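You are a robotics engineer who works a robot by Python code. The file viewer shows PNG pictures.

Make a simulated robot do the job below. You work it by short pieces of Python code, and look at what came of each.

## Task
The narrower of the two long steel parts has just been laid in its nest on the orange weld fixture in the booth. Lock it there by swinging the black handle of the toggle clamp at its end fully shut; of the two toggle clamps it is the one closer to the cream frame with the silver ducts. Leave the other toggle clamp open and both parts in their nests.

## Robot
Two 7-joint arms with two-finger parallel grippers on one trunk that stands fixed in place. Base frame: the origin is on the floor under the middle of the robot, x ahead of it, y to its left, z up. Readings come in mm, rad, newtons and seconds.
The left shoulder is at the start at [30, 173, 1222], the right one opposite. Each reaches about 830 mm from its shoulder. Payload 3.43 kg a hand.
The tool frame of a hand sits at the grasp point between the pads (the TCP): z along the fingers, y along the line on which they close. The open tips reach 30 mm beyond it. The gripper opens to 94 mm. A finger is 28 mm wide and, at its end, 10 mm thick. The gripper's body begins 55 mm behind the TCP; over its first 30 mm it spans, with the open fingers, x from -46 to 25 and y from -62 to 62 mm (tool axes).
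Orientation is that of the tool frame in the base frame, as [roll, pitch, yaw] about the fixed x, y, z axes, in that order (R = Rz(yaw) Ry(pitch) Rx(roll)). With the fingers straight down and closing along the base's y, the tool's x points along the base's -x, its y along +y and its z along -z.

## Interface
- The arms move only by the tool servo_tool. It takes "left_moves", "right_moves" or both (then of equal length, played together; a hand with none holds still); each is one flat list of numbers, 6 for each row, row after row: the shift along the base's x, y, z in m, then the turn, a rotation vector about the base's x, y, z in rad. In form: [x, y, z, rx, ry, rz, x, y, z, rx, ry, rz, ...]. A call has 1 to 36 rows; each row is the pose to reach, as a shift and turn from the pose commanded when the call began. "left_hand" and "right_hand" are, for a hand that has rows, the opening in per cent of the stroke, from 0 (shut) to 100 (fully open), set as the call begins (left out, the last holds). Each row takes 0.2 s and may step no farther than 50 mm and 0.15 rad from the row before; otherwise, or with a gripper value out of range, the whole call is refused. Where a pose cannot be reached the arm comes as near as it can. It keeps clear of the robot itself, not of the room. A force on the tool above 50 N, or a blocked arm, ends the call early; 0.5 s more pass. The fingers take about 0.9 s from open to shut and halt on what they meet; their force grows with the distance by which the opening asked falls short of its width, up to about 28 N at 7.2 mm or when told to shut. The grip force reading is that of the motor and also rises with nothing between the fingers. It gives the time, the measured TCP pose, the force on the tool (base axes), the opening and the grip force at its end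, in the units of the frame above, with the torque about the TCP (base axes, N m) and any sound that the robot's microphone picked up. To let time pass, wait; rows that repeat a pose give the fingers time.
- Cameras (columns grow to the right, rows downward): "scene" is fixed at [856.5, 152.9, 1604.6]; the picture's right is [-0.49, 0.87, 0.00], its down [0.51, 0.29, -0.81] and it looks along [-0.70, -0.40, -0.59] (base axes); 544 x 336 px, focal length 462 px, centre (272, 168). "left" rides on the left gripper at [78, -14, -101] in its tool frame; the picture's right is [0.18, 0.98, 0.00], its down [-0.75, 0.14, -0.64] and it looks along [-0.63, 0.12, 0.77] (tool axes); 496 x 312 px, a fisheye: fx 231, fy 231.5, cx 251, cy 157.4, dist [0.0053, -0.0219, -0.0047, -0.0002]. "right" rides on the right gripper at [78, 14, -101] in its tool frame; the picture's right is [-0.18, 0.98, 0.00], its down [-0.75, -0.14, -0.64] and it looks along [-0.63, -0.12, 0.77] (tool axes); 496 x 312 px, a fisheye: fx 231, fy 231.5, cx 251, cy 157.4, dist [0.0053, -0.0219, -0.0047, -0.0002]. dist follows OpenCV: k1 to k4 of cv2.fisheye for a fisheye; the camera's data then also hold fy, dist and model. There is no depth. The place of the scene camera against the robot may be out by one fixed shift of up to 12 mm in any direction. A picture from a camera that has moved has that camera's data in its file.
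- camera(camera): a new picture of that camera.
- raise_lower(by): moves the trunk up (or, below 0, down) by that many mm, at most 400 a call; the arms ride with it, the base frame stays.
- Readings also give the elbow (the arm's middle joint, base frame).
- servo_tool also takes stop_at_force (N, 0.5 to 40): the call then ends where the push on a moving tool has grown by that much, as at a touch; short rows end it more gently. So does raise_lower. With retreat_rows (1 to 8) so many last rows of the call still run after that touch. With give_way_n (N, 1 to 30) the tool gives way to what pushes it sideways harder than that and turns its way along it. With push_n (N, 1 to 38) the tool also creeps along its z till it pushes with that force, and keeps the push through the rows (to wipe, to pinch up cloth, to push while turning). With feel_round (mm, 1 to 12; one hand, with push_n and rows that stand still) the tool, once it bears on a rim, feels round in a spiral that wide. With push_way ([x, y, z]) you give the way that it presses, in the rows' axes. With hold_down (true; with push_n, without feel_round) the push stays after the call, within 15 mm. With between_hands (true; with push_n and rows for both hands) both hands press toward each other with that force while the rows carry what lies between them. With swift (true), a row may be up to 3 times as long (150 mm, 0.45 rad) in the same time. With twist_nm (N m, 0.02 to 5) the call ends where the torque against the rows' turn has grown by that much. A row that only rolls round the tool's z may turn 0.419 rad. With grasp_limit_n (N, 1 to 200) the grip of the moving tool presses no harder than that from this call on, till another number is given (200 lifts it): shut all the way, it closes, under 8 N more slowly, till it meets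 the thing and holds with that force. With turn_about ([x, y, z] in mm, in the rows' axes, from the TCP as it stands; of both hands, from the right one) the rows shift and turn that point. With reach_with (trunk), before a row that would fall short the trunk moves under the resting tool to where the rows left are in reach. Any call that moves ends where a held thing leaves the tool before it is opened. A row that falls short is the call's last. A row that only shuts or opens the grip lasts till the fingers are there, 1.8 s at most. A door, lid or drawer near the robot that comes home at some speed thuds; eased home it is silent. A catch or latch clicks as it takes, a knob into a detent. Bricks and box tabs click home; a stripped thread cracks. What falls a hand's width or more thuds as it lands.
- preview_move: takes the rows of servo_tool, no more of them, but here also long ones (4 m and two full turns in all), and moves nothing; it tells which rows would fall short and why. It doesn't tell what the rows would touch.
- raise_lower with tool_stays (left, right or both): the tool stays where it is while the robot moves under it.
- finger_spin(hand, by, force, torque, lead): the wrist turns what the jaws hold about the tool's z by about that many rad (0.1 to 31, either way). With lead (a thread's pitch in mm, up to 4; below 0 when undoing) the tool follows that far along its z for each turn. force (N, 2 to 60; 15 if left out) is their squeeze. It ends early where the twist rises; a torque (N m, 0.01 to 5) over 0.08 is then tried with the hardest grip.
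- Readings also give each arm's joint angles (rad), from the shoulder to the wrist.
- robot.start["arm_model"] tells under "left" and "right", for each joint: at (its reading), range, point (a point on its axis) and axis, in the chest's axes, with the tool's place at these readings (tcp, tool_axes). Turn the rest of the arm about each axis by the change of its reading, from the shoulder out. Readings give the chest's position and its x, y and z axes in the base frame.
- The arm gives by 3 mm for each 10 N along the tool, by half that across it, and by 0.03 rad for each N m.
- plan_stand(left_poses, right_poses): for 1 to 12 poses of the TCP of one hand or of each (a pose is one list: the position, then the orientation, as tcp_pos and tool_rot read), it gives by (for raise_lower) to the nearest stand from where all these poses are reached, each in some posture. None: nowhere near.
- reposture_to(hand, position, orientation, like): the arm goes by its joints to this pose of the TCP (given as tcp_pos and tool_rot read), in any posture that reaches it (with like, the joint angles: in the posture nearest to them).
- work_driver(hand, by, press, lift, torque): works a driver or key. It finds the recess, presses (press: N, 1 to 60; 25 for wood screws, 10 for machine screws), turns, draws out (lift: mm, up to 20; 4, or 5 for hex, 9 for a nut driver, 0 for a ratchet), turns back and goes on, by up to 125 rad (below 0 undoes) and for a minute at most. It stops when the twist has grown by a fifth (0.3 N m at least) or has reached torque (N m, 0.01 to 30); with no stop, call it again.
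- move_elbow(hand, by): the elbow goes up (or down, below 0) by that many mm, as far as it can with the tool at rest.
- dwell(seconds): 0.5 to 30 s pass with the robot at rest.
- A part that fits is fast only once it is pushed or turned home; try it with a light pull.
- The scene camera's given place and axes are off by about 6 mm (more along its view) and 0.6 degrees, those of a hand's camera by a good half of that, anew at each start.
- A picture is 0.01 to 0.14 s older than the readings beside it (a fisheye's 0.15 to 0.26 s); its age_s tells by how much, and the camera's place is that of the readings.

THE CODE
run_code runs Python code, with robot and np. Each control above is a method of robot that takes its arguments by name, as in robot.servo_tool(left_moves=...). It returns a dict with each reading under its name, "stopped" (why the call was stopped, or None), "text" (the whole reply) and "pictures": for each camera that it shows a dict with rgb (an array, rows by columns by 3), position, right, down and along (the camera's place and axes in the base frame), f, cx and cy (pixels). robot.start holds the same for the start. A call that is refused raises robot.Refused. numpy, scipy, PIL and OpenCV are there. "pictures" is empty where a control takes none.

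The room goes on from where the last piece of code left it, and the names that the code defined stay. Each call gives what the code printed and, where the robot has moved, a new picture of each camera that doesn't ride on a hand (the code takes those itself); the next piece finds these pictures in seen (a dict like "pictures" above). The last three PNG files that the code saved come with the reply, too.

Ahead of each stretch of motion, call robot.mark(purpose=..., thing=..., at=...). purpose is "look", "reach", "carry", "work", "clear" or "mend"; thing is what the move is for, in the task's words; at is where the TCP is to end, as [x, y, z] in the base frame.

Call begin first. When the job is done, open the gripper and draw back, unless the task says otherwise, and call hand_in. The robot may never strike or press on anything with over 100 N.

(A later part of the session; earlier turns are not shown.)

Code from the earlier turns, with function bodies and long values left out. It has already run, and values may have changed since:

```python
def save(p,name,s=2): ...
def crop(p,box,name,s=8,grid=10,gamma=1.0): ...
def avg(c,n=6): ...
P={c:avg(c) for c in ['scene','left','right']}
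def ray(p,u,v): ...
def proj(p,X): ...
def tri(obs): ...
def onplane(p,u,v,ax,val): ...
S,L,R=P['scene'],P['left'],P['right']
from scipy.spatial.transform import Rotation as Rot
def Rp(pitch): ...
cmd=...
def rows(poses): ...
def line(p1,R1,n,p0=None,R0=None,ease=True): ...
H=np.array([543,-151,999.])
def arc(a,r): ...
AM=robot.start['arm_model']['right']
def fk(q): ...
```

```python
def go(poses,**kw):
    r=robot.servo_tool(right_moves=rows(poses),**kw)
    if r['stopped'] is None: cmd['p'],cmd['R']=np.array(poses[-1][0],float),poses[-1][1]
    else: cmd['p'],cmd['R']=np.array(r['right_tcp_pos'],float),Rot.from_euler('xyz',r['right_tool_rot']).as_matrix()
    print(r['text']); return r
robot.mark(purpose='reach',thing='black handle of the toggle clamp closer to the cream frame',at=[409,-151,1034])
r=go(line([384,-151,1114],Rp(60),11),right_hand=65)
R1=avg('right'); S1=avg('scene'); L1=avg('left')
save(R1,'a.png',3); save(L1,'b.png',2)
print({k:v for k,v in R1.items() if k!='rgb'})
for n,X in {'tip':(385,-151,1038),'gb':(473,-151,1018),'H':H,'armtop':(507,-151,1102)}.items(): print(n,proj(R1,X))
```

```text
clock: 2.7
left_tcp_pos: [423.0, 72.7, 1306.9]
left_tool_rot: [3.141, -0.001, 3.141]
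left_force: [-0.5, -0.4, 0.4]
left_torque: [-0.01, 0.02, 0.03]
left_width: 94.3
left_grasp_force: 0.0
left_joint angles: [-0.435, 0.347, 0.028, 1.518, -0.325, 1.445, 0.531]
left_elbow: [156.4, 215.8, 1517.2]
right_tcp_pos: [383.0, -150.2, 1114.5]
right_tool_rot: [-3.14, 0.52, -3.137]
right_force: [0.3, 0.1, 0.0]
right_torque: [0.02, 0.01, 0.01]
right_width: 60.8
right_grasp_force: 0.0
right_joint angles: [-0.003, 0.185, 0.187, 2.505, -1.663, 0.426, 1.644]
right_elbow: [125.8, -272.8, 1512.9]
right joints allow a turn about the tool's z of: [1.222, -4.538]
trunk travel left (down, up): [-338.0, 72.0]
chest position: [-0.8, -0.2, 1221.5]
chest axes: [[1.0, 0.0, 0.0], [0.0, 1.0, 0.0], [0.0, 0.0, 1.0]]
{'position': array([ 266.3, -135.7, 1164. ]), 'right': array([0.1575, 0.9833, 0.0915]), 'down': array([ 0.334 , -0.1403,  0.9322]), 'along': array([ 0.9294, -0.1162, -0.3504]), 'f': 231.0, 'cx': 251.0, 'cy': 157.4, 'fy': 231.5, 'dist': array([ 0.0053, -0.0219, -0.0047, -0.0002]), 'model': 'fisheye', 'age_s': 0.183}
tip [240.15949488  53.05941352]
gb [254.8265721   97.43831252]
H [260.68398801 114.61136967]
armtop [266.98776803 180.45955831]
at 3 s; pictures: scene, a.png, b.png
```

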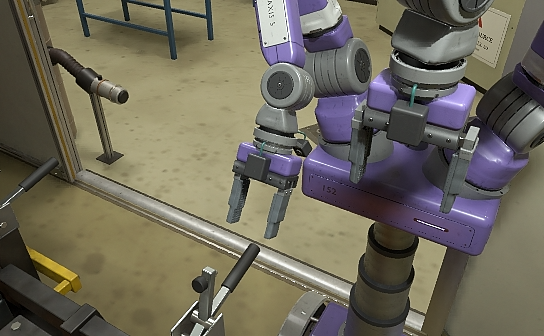

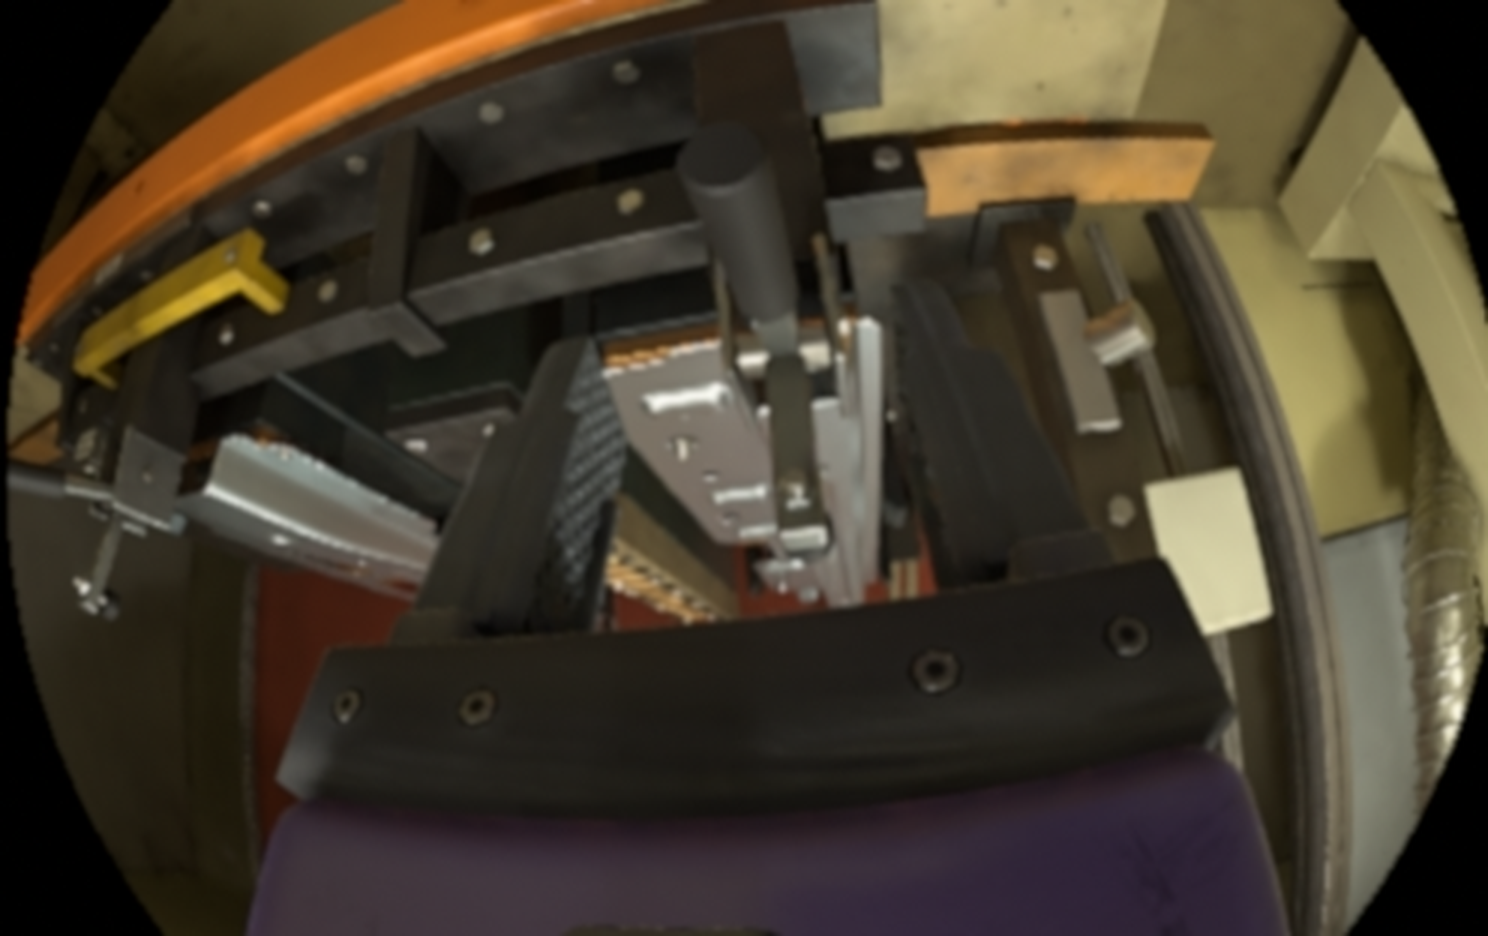

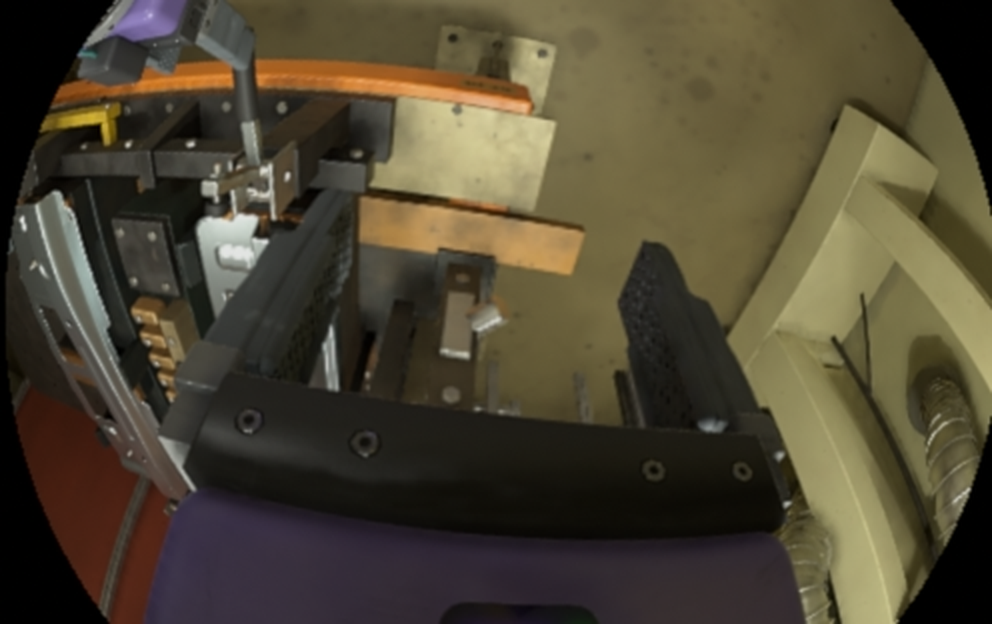

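```python
crop(R1,(205,30,305,195),'a.png',7,gamma=0.6)
crop(R1,(0,125,90,215),'b.png',11,gamma=0.6,grid=5)
crop(R1,(230,70,300,145),'c.png',13,gamma=0.6,grid=5)
```

```text
at 3 s; pictures: a.png, b.png, c.png
```

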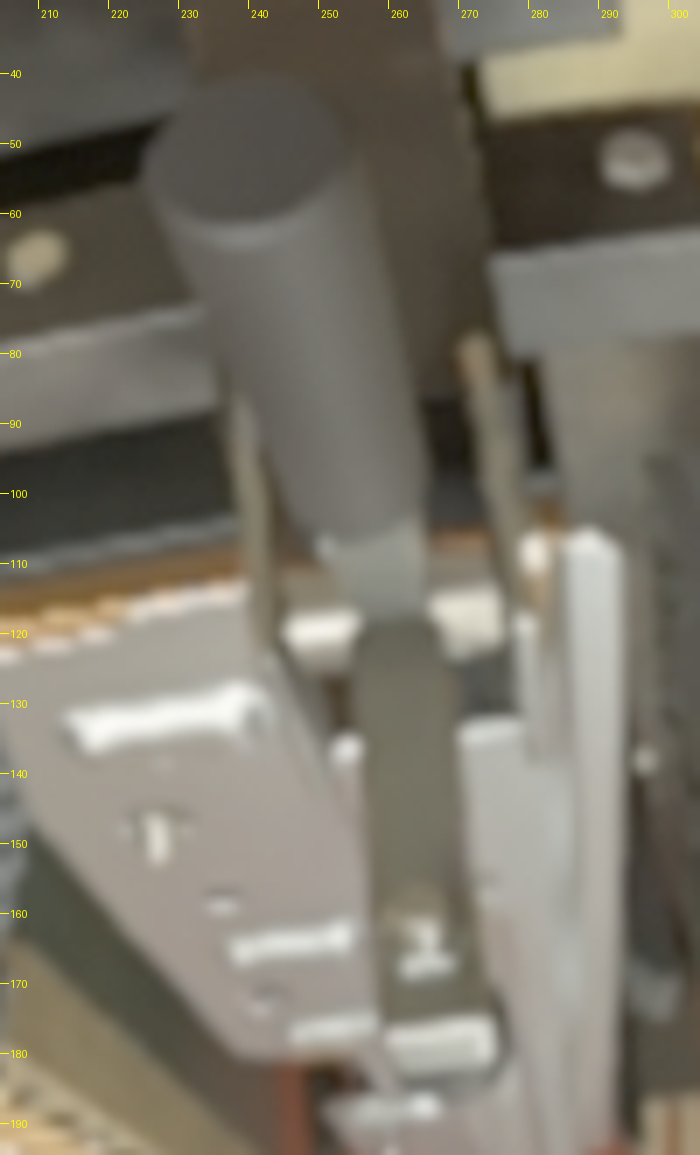

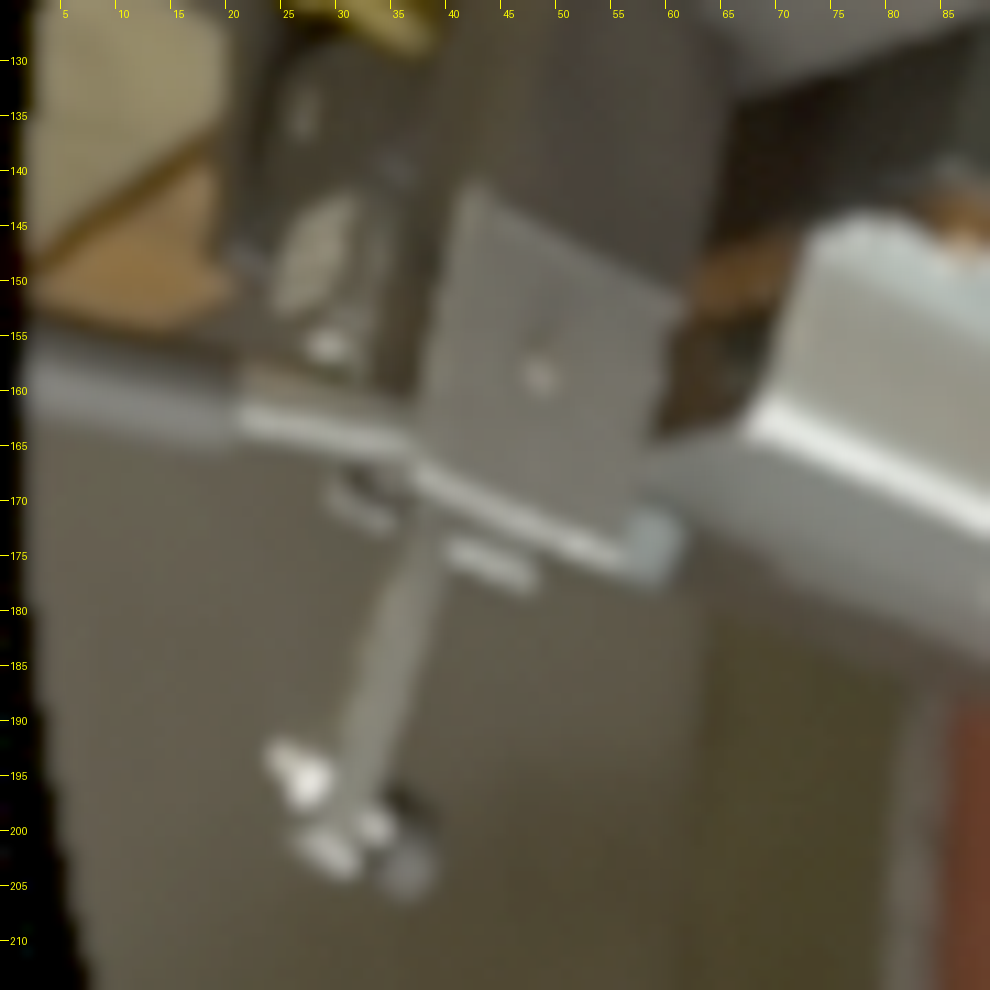

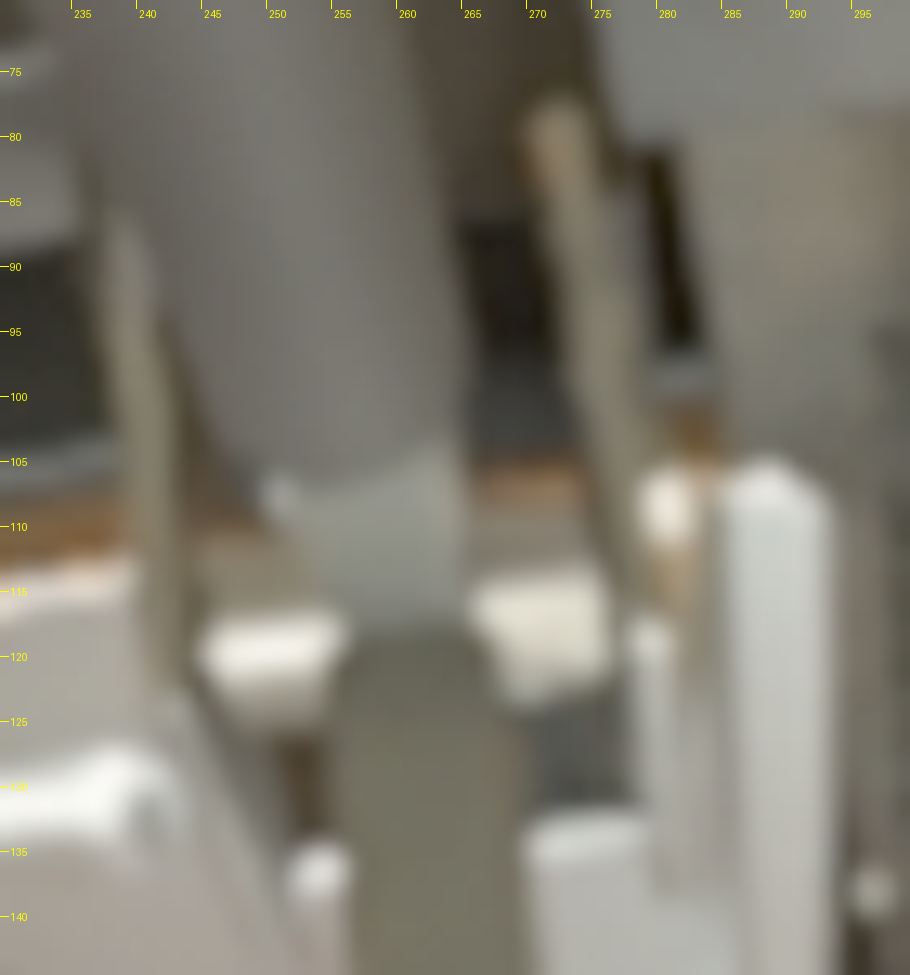

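```python
print('tip',tri([(R1,239.5,51),(L,120.3,15),(R,360.3,35.3)]),tri([(R1,239.5,51),(S,254,247),(L,120.3,15),(R,360.3,35.3)]))
print('armtop',tri([(R1,267.5,180),(L,104,93.5),(R,372.3,110)]))
print('plate near top',tri([(R1,279.3,118),(L,134.7,81),(R,366.5,94)]))
print('plate far top',tri([(R1,281.5,138.5),(L,136.5,109.5)]))
print('plate near bot',tri([(R1,272.3,77),(L,146,69.5)]))
print('gb',tri([(R1,255,98),(L,124,60),(R,357.3,77)]))
print('bolt', [onplane(L,143.2,87.5,1,y) for y in (-122,-124,-126)])
print('other: near top',tri([(R1,37,167),(R,140.5,131),(S,9,203)]),'near bot',tri([(R1,42.5,141.5),(R,149.5,117),(S,19,226)]),'bolt',tri([(R1,48.5,158.7),(S,3,224.5)]))
for n,(u,v,y) in {'near top':(37,167,-632),'near bot':(42.5,141.5,-632),'far bot':(61.5,152,-632),'far top':(56,175.5,-632),'bolt':(48.5,158.7,-629),'gb':(21,161,-655),'h':(3,158.5,-655),'bar':(36,163,-655),'armlow':(38.5,171,-655),'armtop':(29,202.3,-655),'pad':(37.5,204,-655),'screw':(24.5,193,-655),'blob':(59,174,-655)}.items(): print(n,onplane(R1,u,v,1,y))
```

```text
tip (array([ 384. , -151.3, 1038.7]), [1.4, 2.6, 1.5]) (array([ 385.8, -151. , 1034.9]), [0.5, 3.2, 3.6, 3.1])
armtop (array([ 506. , -151.3, 1102.6]), [1.2, 1.2, 0.1])
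plate near top (array([ 513.3, -128.3, 1026.3]), [1.3, 2.1, 1.1])
plate far top (array([ 576.4, -128.4, 1025.9]), [2.0, 2.0])
plate near bot (array([ 512.5, -129.4,  963.5]), [3.3, 3.3])
gb (array([ 473.5, -151.3, 1021.6]), [2.6, 2.8, 1.5])
bolt [array([ 537.7, -122. , 1004.6]), array([ 539.9, -124. , 1000.2]), array([ 542. , -126. ,  995.7])]
other: near top (array([ 513.6, -634.7, 1022.1]), [0.7, 2.6, 2.9]) near bot (array([ 513.5, -634.2,  961. ]), [1.6, 2.3, 2.4]) bolt (array([ 541.5, -625.9,  992.9]), [2.5, 2.5])
near top [ 512.8 -632.  1023.2]
near bot [ 513.9 -632.   962.5]
far bot [ 580.5 -632.   962.8]
far top [ 575.3 -632.  1023.6]
bolt [ 541.5 -629.   994.3]
gb [ 472.  -655.  1020.4]
h [ 416.1 -655.  1034.6]
bar [ 519.  -655.  1008.9]
armlow [ 530.9 -655.  1024.1]
armtop [ 512.6 -655.  1101.1]
pad [ 539.5 -655.  1098.7]
screw [ 496.4 -655.  1084.5]
blob [ 599.  -655.  1010.4]
at 3 s; pictures: none, as the robot has not moved
```

```python
G=np.array([411,-151.3,1032.])
r=go(line(G,Rp(60),5))
r=go([(G,Rp(60))],right_hand=0,grasp_limit_n=16)
R2=avg('right',3); S2=avg('scene',3)
H=np.array([546,-151.3,998.]); rad=np.linalg.norm(G-H); a0=np.degrees(np.arctan2(G[2]-H[2],G[0]-H[0])); print(rad,a0)
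if 12<r['right_width']<28 and np.linalg.norm(r['right_force'])<15:
    robot.mark(purpose='work',thing='black handle of the toggle clamp closer to the cream frame',at=[float(v) for v in arc(62,rad)])
    ts=[t*t*(3-2*t) for t in np.linspace(0,1,11)[1:]]
    r=go([(arc(a0-45*t,rad),Rp(60+8*t)) for t in ts])
R3=avg('right'); S3=avg('scene'); L3=avg('left')
save(R3,'a.png',2); crop(S3,(140,170,290,336),'b.png',6,gamma=0.8); crop(L3,(50,10,180,140),'c.png',8,gamma=0.8)
```

```text
clock: 4.2
left_tcp_pos: [423.0, 72.7, 1307.0]
left_tool_rot: [3.141, -0.001, 3.141]
left_force: [0.3, 0.2, -0.1]
left_torque: [-0.02, -0.01, -0.03]
left_width: 94.3
left_grasp_force: 0.1
left_joint angles: [-0.435, 0.347, 0.028, 1.518, -0.325, 1.445, 0.531]
left_elbow: [156.4, 215.8, 1517.2]
right_tcp_pos: [411.4, -151.5, 1034.3]
right_tool_rot: [-3.14, 0.522, -3.139]
right_force: [0.7, -0.1, -1.2]
right_torque: [0.01, 0.02, 0.04]
right_width: 60.8
right_grasp_force: 0.1
right_joint angles: [0.131, 0.51, 0.213, 2.436, -2.224, 0.538, 2.112]
right_elbow: [216.5, -279.0, 1462.7]
right joints allow a turn about the tool's z of: [1.92, -5.934]
trunk travel left (down, up): [-338.0, 72.0]
chest position: [-0.9, -0.2, 1221.5]
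chest axes: [[1.0, 0.0, 0.0001], [0.0, 1.0, 0.0], [-0.0001, 0.0, 1.0]]
clock: 6.2
left_tcp_pos: [423.1, 72.7, 1306.9]
left_tool_rot: [3.141, -0.001, 3.141]
left_force: [-0.1, 0.1, -0.8]
left_mean force: [0.04, -0.05, 0.02]
left_torque: [-0.01, -0.01, 0.01]
left_width: 94.3
left_grasp_force: 0.1
left_joint angles: [-0.435, 0.347, 0.028, 1.518, -0.325, 1.445, 0.531]
left_elbow: [156.4, 215.8, 1517.2]
right_tcp_pos: [411.3, -151.6, 1034.0]
right_tool_rot: [-3.14, 0.522, -3.139]
right_force: [-0.1, 0.8, -0.4]
right_mean force: [-0.06, -0.3, 0.15]
right_torque: [-0.02, 0.0, -0.02]
right_width: 26.5
right_grasp_force: 14.1
right_joint angles: [0.133, 0.51, 0.215, 2.438, -2.227, 0.541, 2.114]
right_elbow: [216.5, -279.0, 1462.7]
right joints allow a turn about the tool's z of: [1.92, -5.934]
trunk travel left (down, up): [-338.0, 72.0]
chest position: [-0.8, -0.2, 1221.4]
chest axes: [[1.0, 0.0, 0.0], [0.0, 1.0, 0.0], [0.0, 0.0, 1.0]]
139.21566003866087 165.86393820185293
clock: 8.5
left_tcp_pos: [421.5, 74.8, 1307.5]
left_tool_rot: [3.141, 0.001, 3.141]
left_force: [-0.1, 0.5, 0.0]
left_torque: [-0.01, 0.01, 0.0]
left_width: 94.3
left_grasp_force: 0.0
left_joint angles: [-0.435, 0.347, 0.028, 1.518, -0.325, 1.445, 0.531]
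left_elbow: [156.4, 215.8, 1517.2]
right_tcp_pos: [473.1, -150.7, 1119.7]
right_tool_rot: [-3.141, 0.386, -3.14]
right_force: [-5.8, -1.2, 2.0]
right_torque: [0.02, 0.06, 0.02]
right_width: 26.3
right_grasp_force: 13.5
right_joint angles: [0.065, 0.401, 0.241, 2.072, -1.028, 0.555, 0.937]
right_elbow: [186.3, -270.5, 1485.2]
right joints allow a turn about the tool's z of: [4.014, -4.014]
trunk travel left (down, up): [-338.0, 72.0]
chest position: [-1.5, -0.6, 1222.1]
chest axes: [[1.0, 0.0, 0.0008], [0.0, 1.0, -0.0001], [-0.0008, 0.0001, 1.0]]
at 9 s; pictures: scene, a.png, b.png, c.png
```

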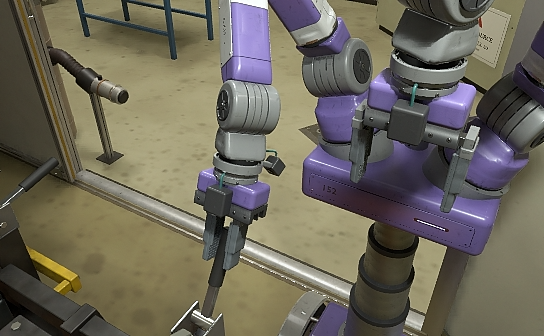

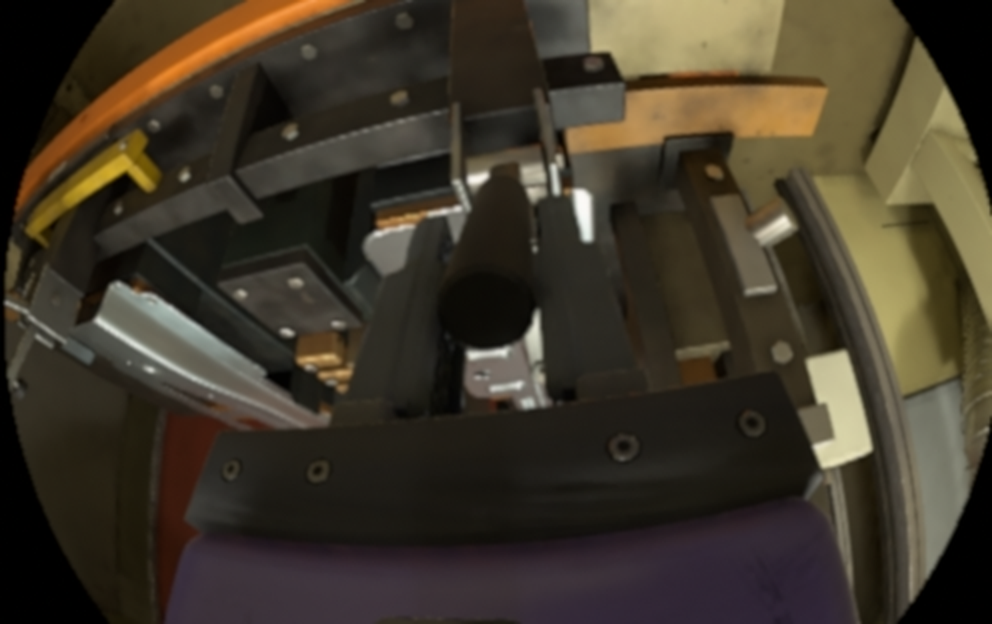

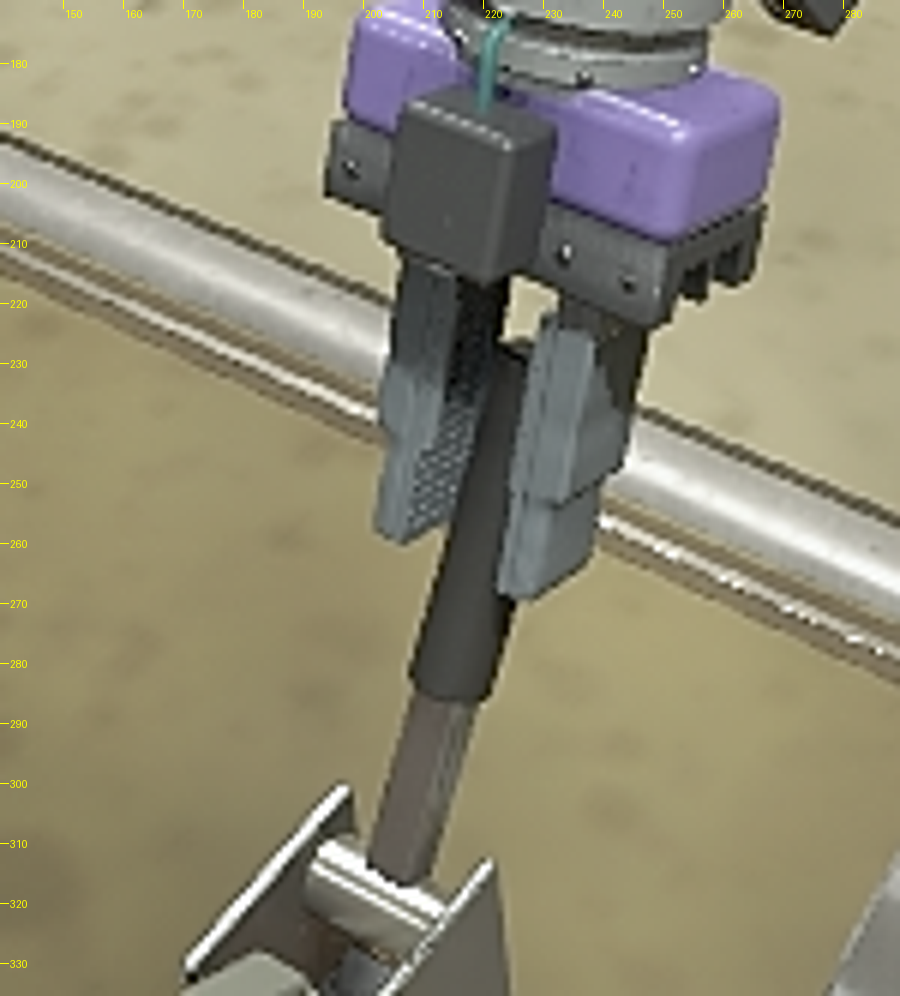

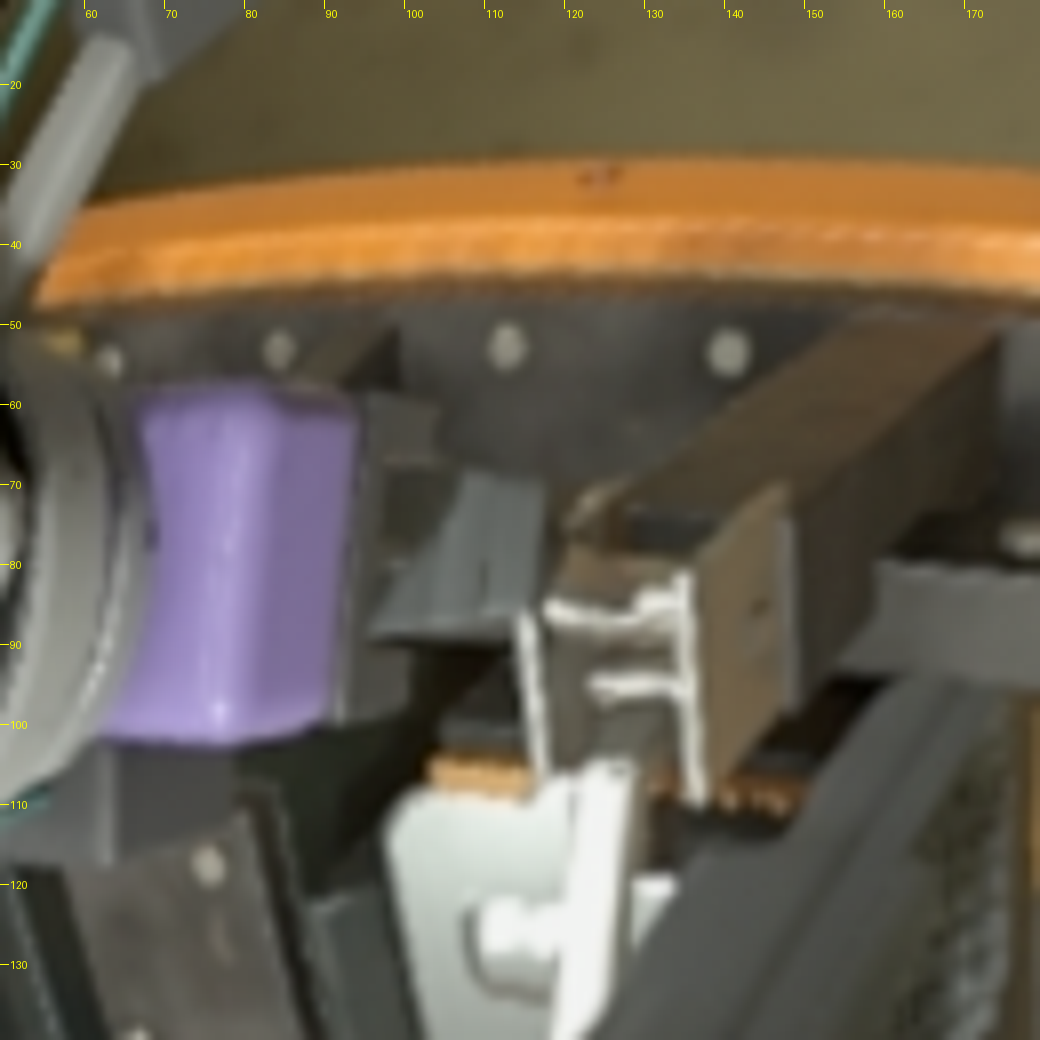

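```python
crop(L3,(80,60,180,180),'a.png',8,gamma=1.0)
crop(S3,(130,280,240,336),'b.png',10,gamma=0.8)
crop(R3,(190,40,310,215),'c.png',6,gamma=0.5)
for n,(u,v) in {'gb':(214.5,283.5),'barlow':(206,315),'tip':(225,228)}.items(): print(n,onplane(S3,u,v,1,-144.5))
for n,(u,v) in {'gb':(226,288.5),'barlow':(211,311),'tip':(254,247),'armtop':(208,269.5),'pin1':(202.5,317),'pin2':(200,321.5)}.items(): print(n,onplane(S,u,v,1,-144.5))
print(onplane(R3,243.5,155,1,-151))
```

```text
gb [ 506.1 -144.5 1064.7]
barlow [ 533.3 -144.5 1021.9]
tip [ 469.9 -144.5 1147.1]
gb [ 480.  -144.5 1025.8]
barlow [ 521.2 -144.5 1017.3]
tip [ 395.2 -144.5 1042. ]
armtop [ 516.7 -144.5 1105.6]
pin1 [ 541.3 -144.5 1026.6]
pin2 [ 547.8 -144.5 1023.7]
[ 446.4 -151.  1137.5]
at 9 s; pictures: a.png, b.png, c.png
```

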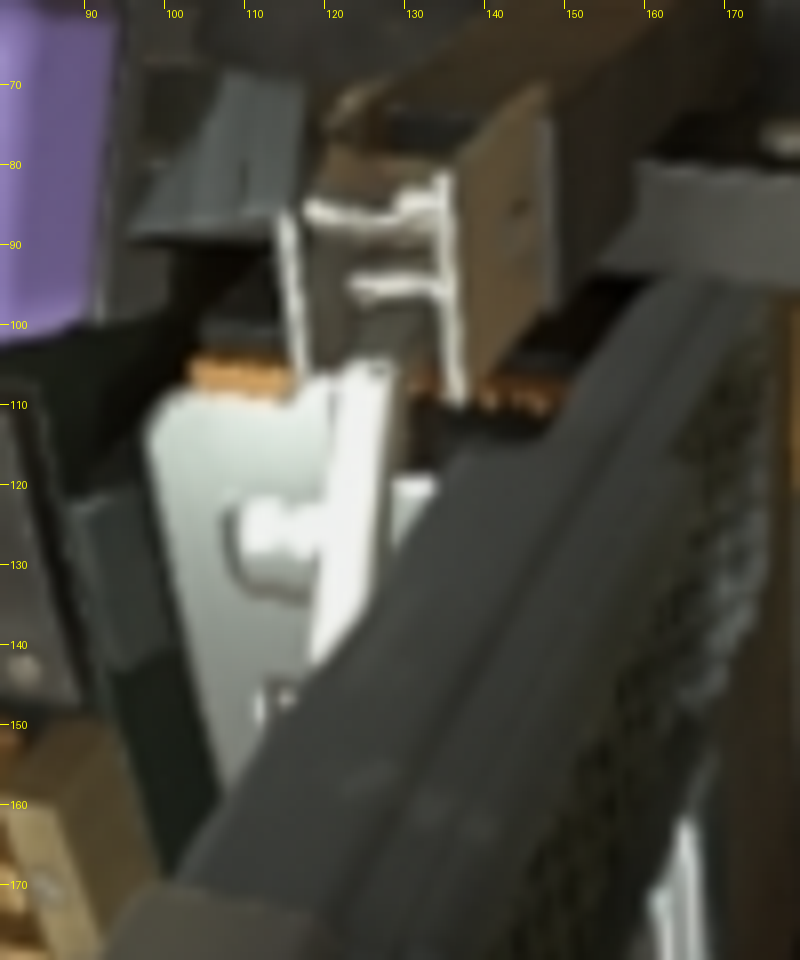

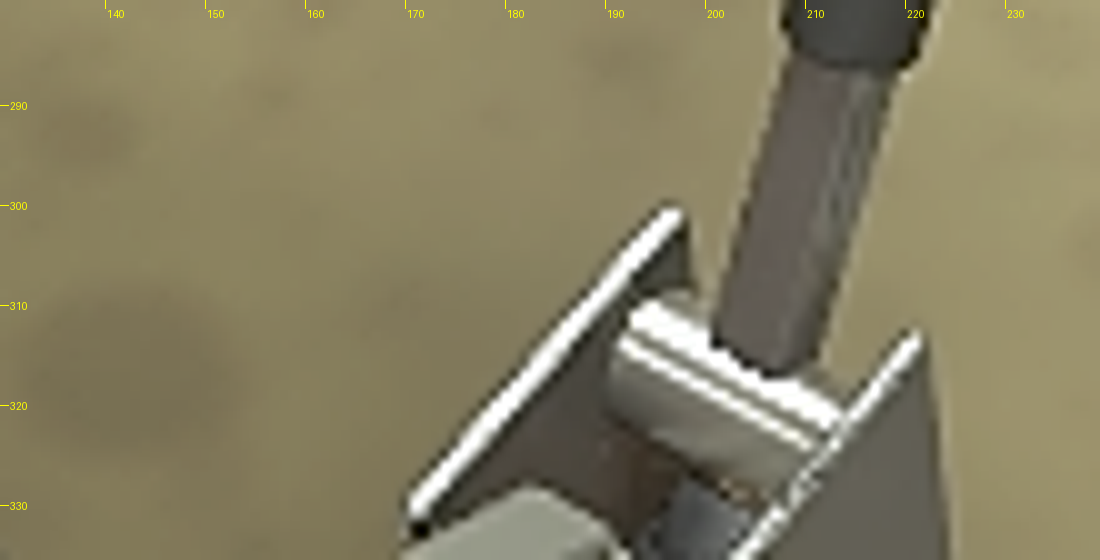

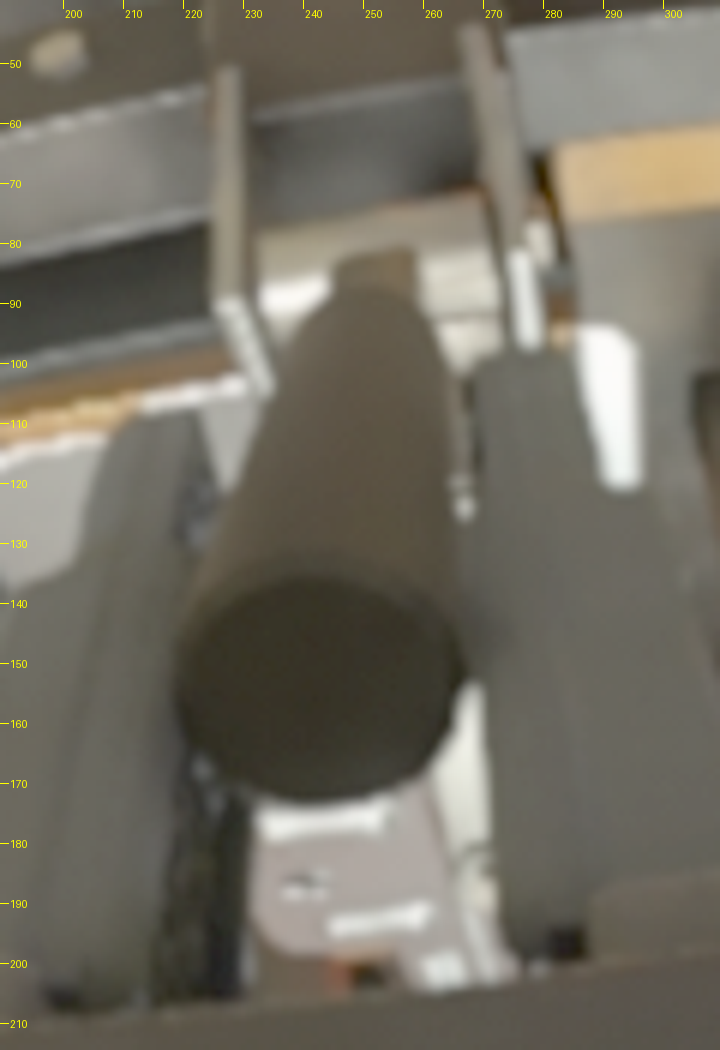

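```python
print('bolt',tri([(R1,281,109),(R3,279.5,80),(L,143.2,87.5)]))
print('tip now',tri([(R3,243,154.5),(S3,225.5,229)]))
o,d=ray(R3,243,154.5); print([ (o+d*t).round(1) for t in (100,108,116,124)])
print('gb ray S', [onplane(S3,214.5,283,1,y) for y in (-144,-146,-148)],[onplane(S,226,288,1,y) for y in (-144,-146,-148)])
crop(R2,(170,30,330,215),'a.png',5,gamma=0.5)
for y in (-147,-151): print('arm',onplane(L3,125,105,1,y),onplane(L3,121.5,135,1,y))
```

```text
bolt (array([ 540. , -123.1,  998.4]), [1.8, 0.6, 1.6])
tip now (array([ 457.7, -153.2, 1130.9]), [0.0, 0.0])
[array([ 449.3, -151.7, 1135.6]), array([ 456.2, -152.9, 1131.7]), array([ 463.1, -154.1, 1127.8]), array([ 470. , -155.3, 1124. ])]
gb ray S [array([ 506.5, -144. , 1066.6]), array([ 504.2, -146. , 1063. ]), array([ 501.8, -148. , 1059.3])] [array([ 480.5, -144. , 1027.8]), array([ 478. , -146. , 1023.9]), array([ 475.5, -148. , 1020. ])]
arm [ 558.7 -147.  1045.3] [ 608.4 -147.  1075.8]
arm [ 562.9 -151.  1038.3] [ 613.5 -151.  1069.3]
at 9 s; pictures: a.png
```

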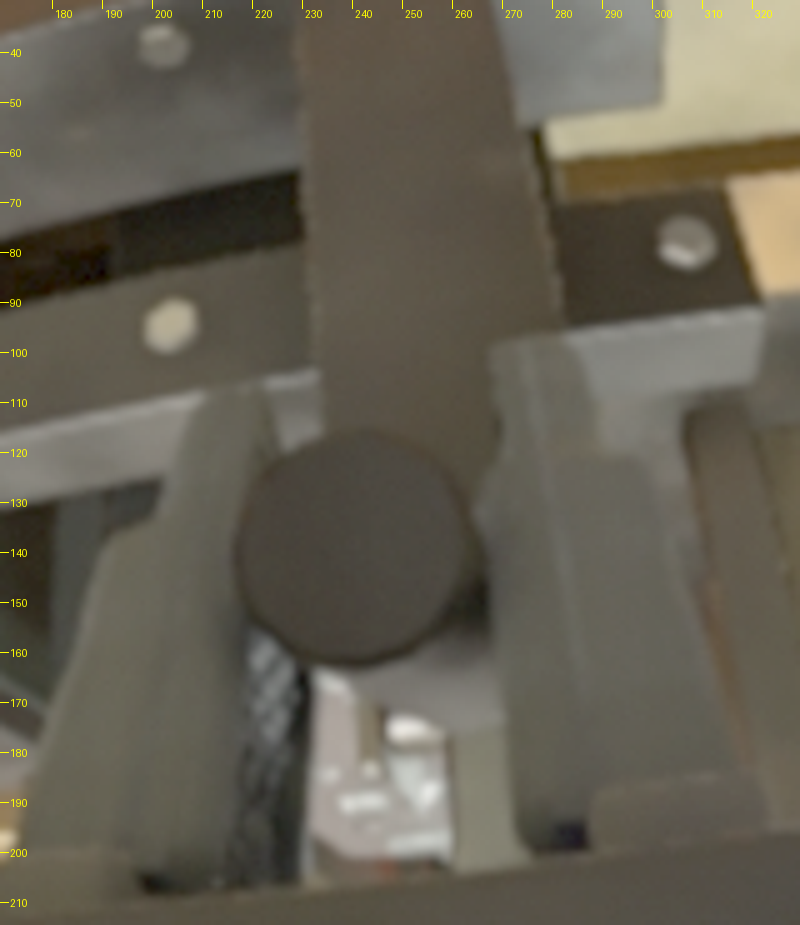

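```python
def brief(r):
    for l in r['text'].split('\n'):
        if not l.startswith(('left_','chest','trunk','right joints','right_elbow')): print(l)
def go(poses,**kw):
    r=robot.servo_tool(right_moves=rows(poses),**kw)
    if r['stopped'] is None: cmd['p'],cmd['R']=np.array(poses[-1][0],float),poses[-1][1]
    else: cmd['p'],cmd['R']=np.array(r['right_tcp_pos'],float),Rot.from_euler('xyz',r['right_tool_rot']).as_matrix()
    brief(r); print('stopped:',r['stopped']); return r
H=np.array([540,-151.3,997.])
def polar(p): return np.degrees(np.arctan2(p[2]-H[2],p[0]-H[0])),np.hypot(p[2]-H[2],p[0]-H[0])
a1,r1=polar(cmd['p']); print(a1,r1)
robot.mark(purpose='work',thing='black handle of the toggle clamp closer to the cream frame',at=[float(v) for v in arc(72,134)])
ts=np.linspace(0,1,25)[1:]
r=go([(arc(a1+(70-a1)*t,r1+(134-r1)*t),Rp(68+10*t)) for t in ts],right_hand=0,grasp_limit_n=200,stop_at_force=22)
print(polar(r['right_tcp_pos']))
R4=avg('right'); S4=avg('scene'); L4=avg('left')
save(R4,'a.png',2); crop(S4,(100,170,250,336),'b.png',6,gamma=0.8); crop(L4,(50,50,180,180),'c.png',8,gamma=0.8)
```

```text
118.49671515125479 137.11305070358162
clock: 13.8
right_tcp_pos: [587.2, -151.2, 1134.1]
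right_tool_rot: [3.136, 0.214, -3.14]
right_force: [2.2, -1.9, 17.1]
right_torque: [0.05, 0.33, -0.04]
right_width: 26.2
right_grasp_force: 27.5
right_joint angles: [0.096, 0.759, 0.344, 1.361, -0.733, 1.002, 0.49]
stopped: None
(np.float64(71.00273333711364), np.float64(144.9974137700393))
at 14 s; pictures: scene, a.png, b.png, c.png
```

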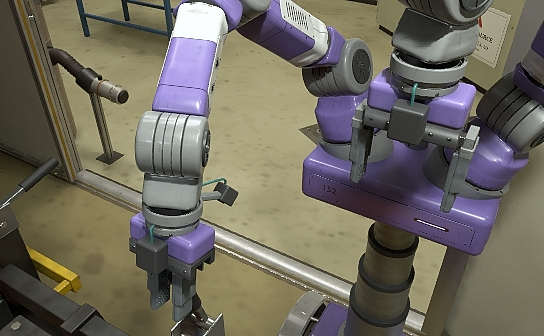

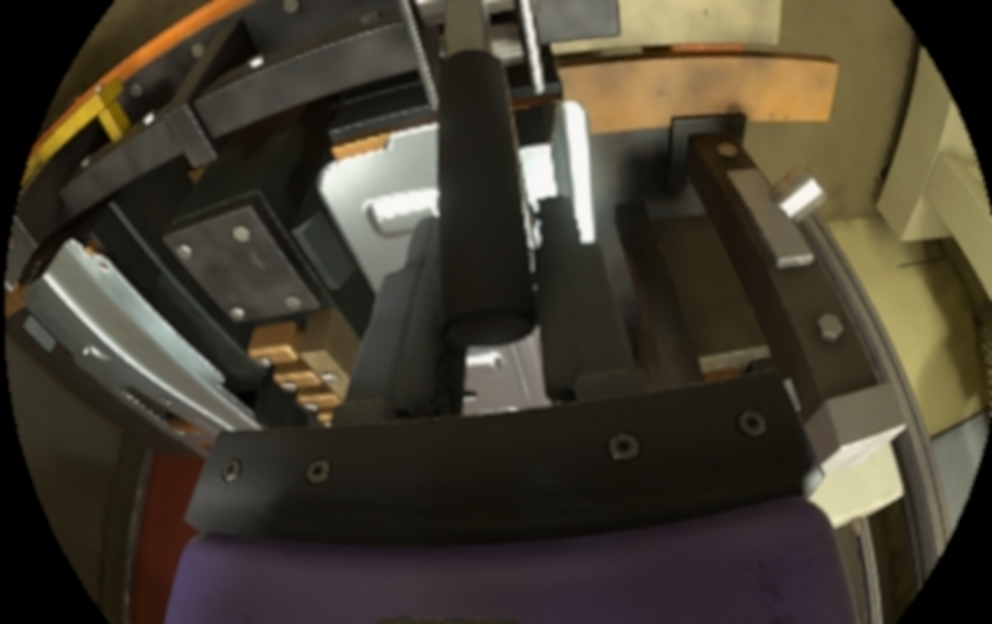

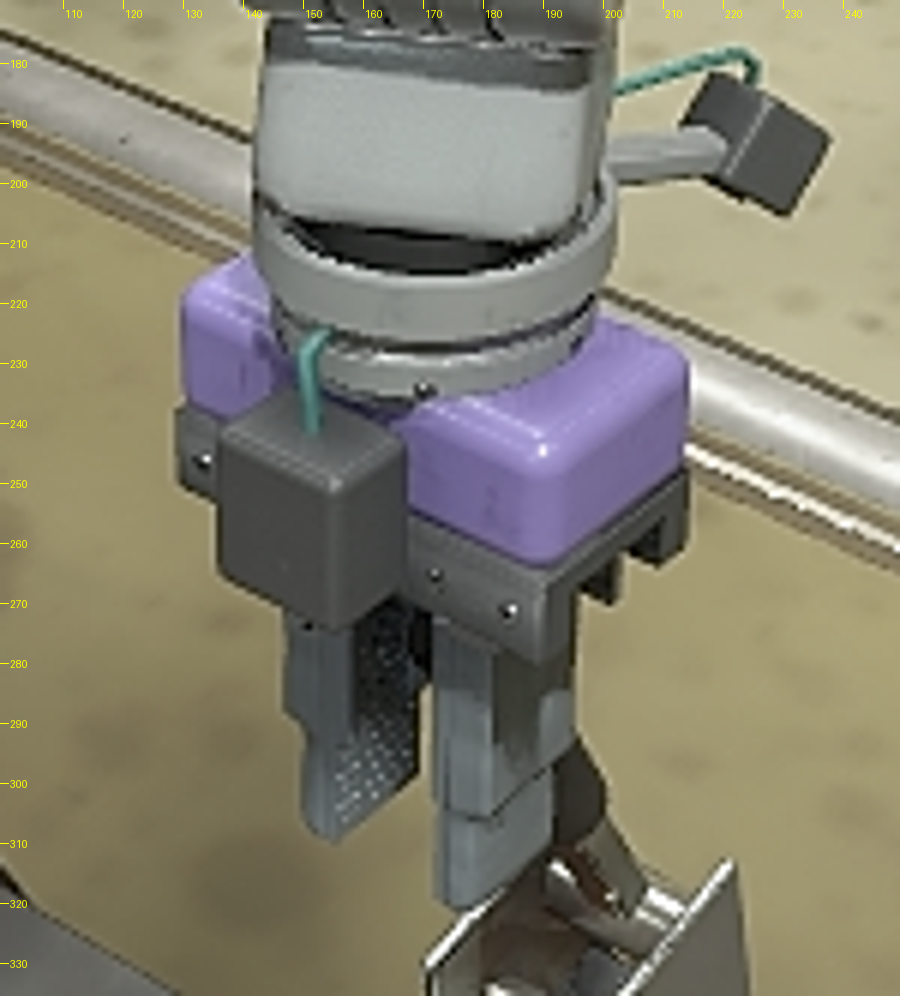

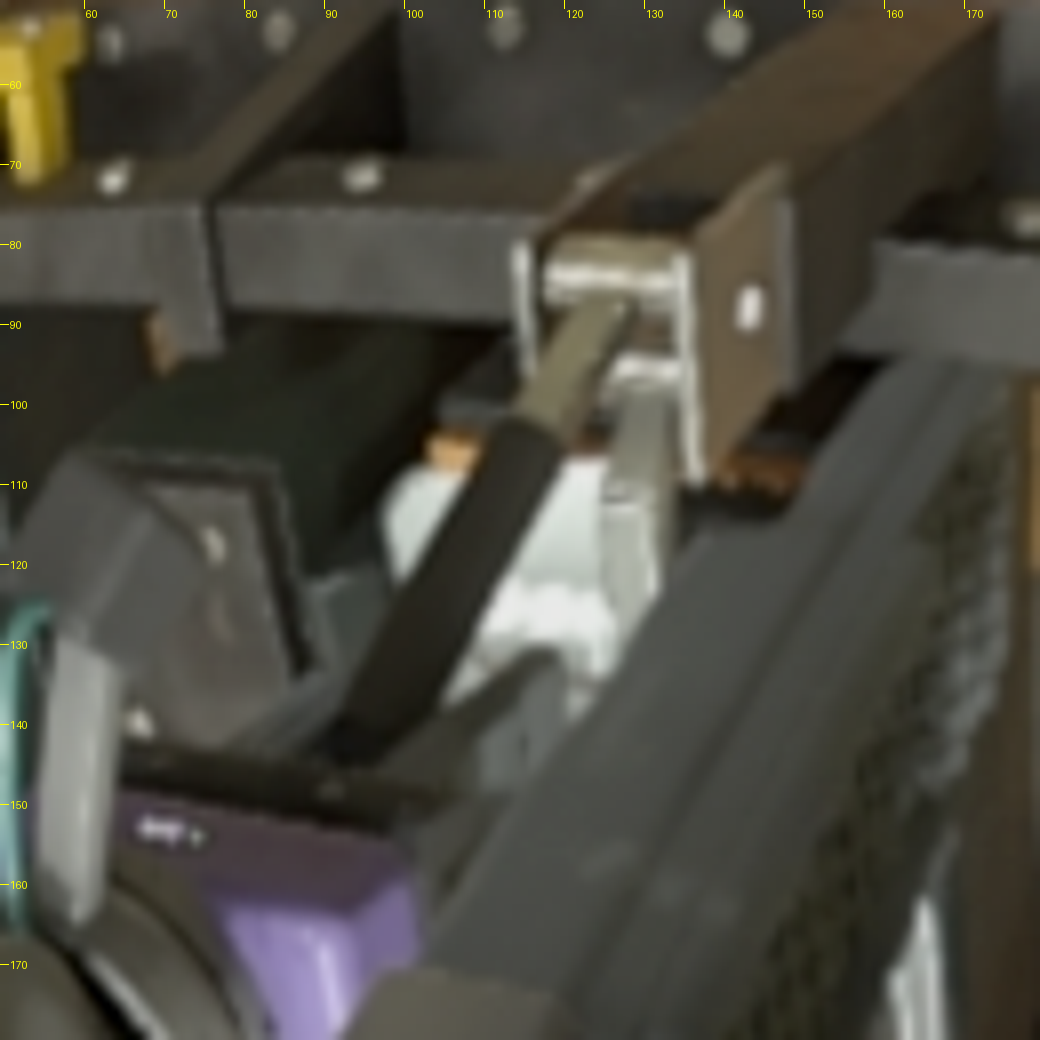

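```python
for n,(u,v) in {'gb':(116,103),'gmid':(106,122),'gtop':(96,140),'barlow':(125,88),'elbow':(127,111),'arm':(127.5,124),'arm2':(127.5,128),'screw':(121.5,137),'armpivot':(129,96),'pin':(126,83)}.items(): print(n,onplane(L4,u,v,1,-151))
Rm=Rot.from_euler('xyz',r['right_tool_rot']).as_matrix(); tp=np.array(r['right_tcp_pos'])
o,d=ray(R4,244.5,162)
for t in (104,110,116): X=o+d*t; print(X.round(1),(Rm.T@(X-tp)).round(1),polar(X))
print('gb',tri([(R4,235.5,32),(L4,116,103)]))
crop(R4,(180,0,310,215),'a.png',5,gamma=0.5)
crop(L4,(100,70,150,145),'b.png',14,gamma=1.2,grid=5)
print(r['text'])
```

```text
gb [ 540.6 -151.  1072. ]
gmid [ 554.4 -151.  1114.7]
gtop [ 563.3 -151.  1154.1]
barlow [ 529.1 -151.  1031.7]
elbow [ 579.7 -151.  1032.8]
arm [ 607.9 -151.  1037.7]
arm2 [ 616.2 -151.  1040.2]
screw [ 617.4 -151.  1070.8]
armpivot [ 553.3 -151.  1017.5]
pin [ 521. -151. 1026.]
[ 571.5 -152.1 1152.6] [ 11.4  -0.7 -21.5] (np.float64(78.56533717451677), np.float64(158.79302029279665))
[ 576.2 -152.9 1149. ] [  7.6  -1.6 -16.9] (np.float64(76.60771117162662), np.float64(156.28773477474624))
[ 580.9 -153.8 1145.4] [  3.7  -2.5 -12.4] (np.float64(74.5887479614461), np.float64(153.9707082447223))
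gb (array([ 541.6, -150.7, 1072.2]), [1.0, 1.0])
clock: 13.8
left_tcp_pos: [421.5, 74.8, 1307.5]
left_tool_rot: [3.141, 0.001, 3.141]
left_force: [-0.6, 0.2, -0.4]
left_torque: [0.01, 0.03, 0.04]
left_width: 94.3
left_grasp_force: 0.1
left_joint angles: [-0.435, 0.347, 0.028, 1.518, -0.325, 1.445, 0.531]
left_elbow: [156.4, 215.8, 1517.2]
right_tcp_pos: [587.2, -151.2, 1134.1]
right_tool_rot: [3.136, 0.214, -3.14]
right_force: [2.2, -1.9, 17.1]
right_torque: [0.05, 0.33, -0.04]
right_width: 26.2
right_grasp_force: 27.5
right_joint angles: [0.096, 0.759, 0.344, 1.361, -0.733, 1.002, 0.49]
right_elbow: [276.2, -258.6, 1412.7]
right joints allow a turn about the tool's z of: [3.491, -3.665]
trunk travel left (down, up): [-338.0, 72.0]
chest position: [-1.5, -0.6, 1222.1]
chest axes: [[1.0, 0.0, 0.0008], [0.0, 1.0, -0.0001], [-0.0008, 0.0001, 1.0]]
at 14 s; pictures: a.png, b.png
```

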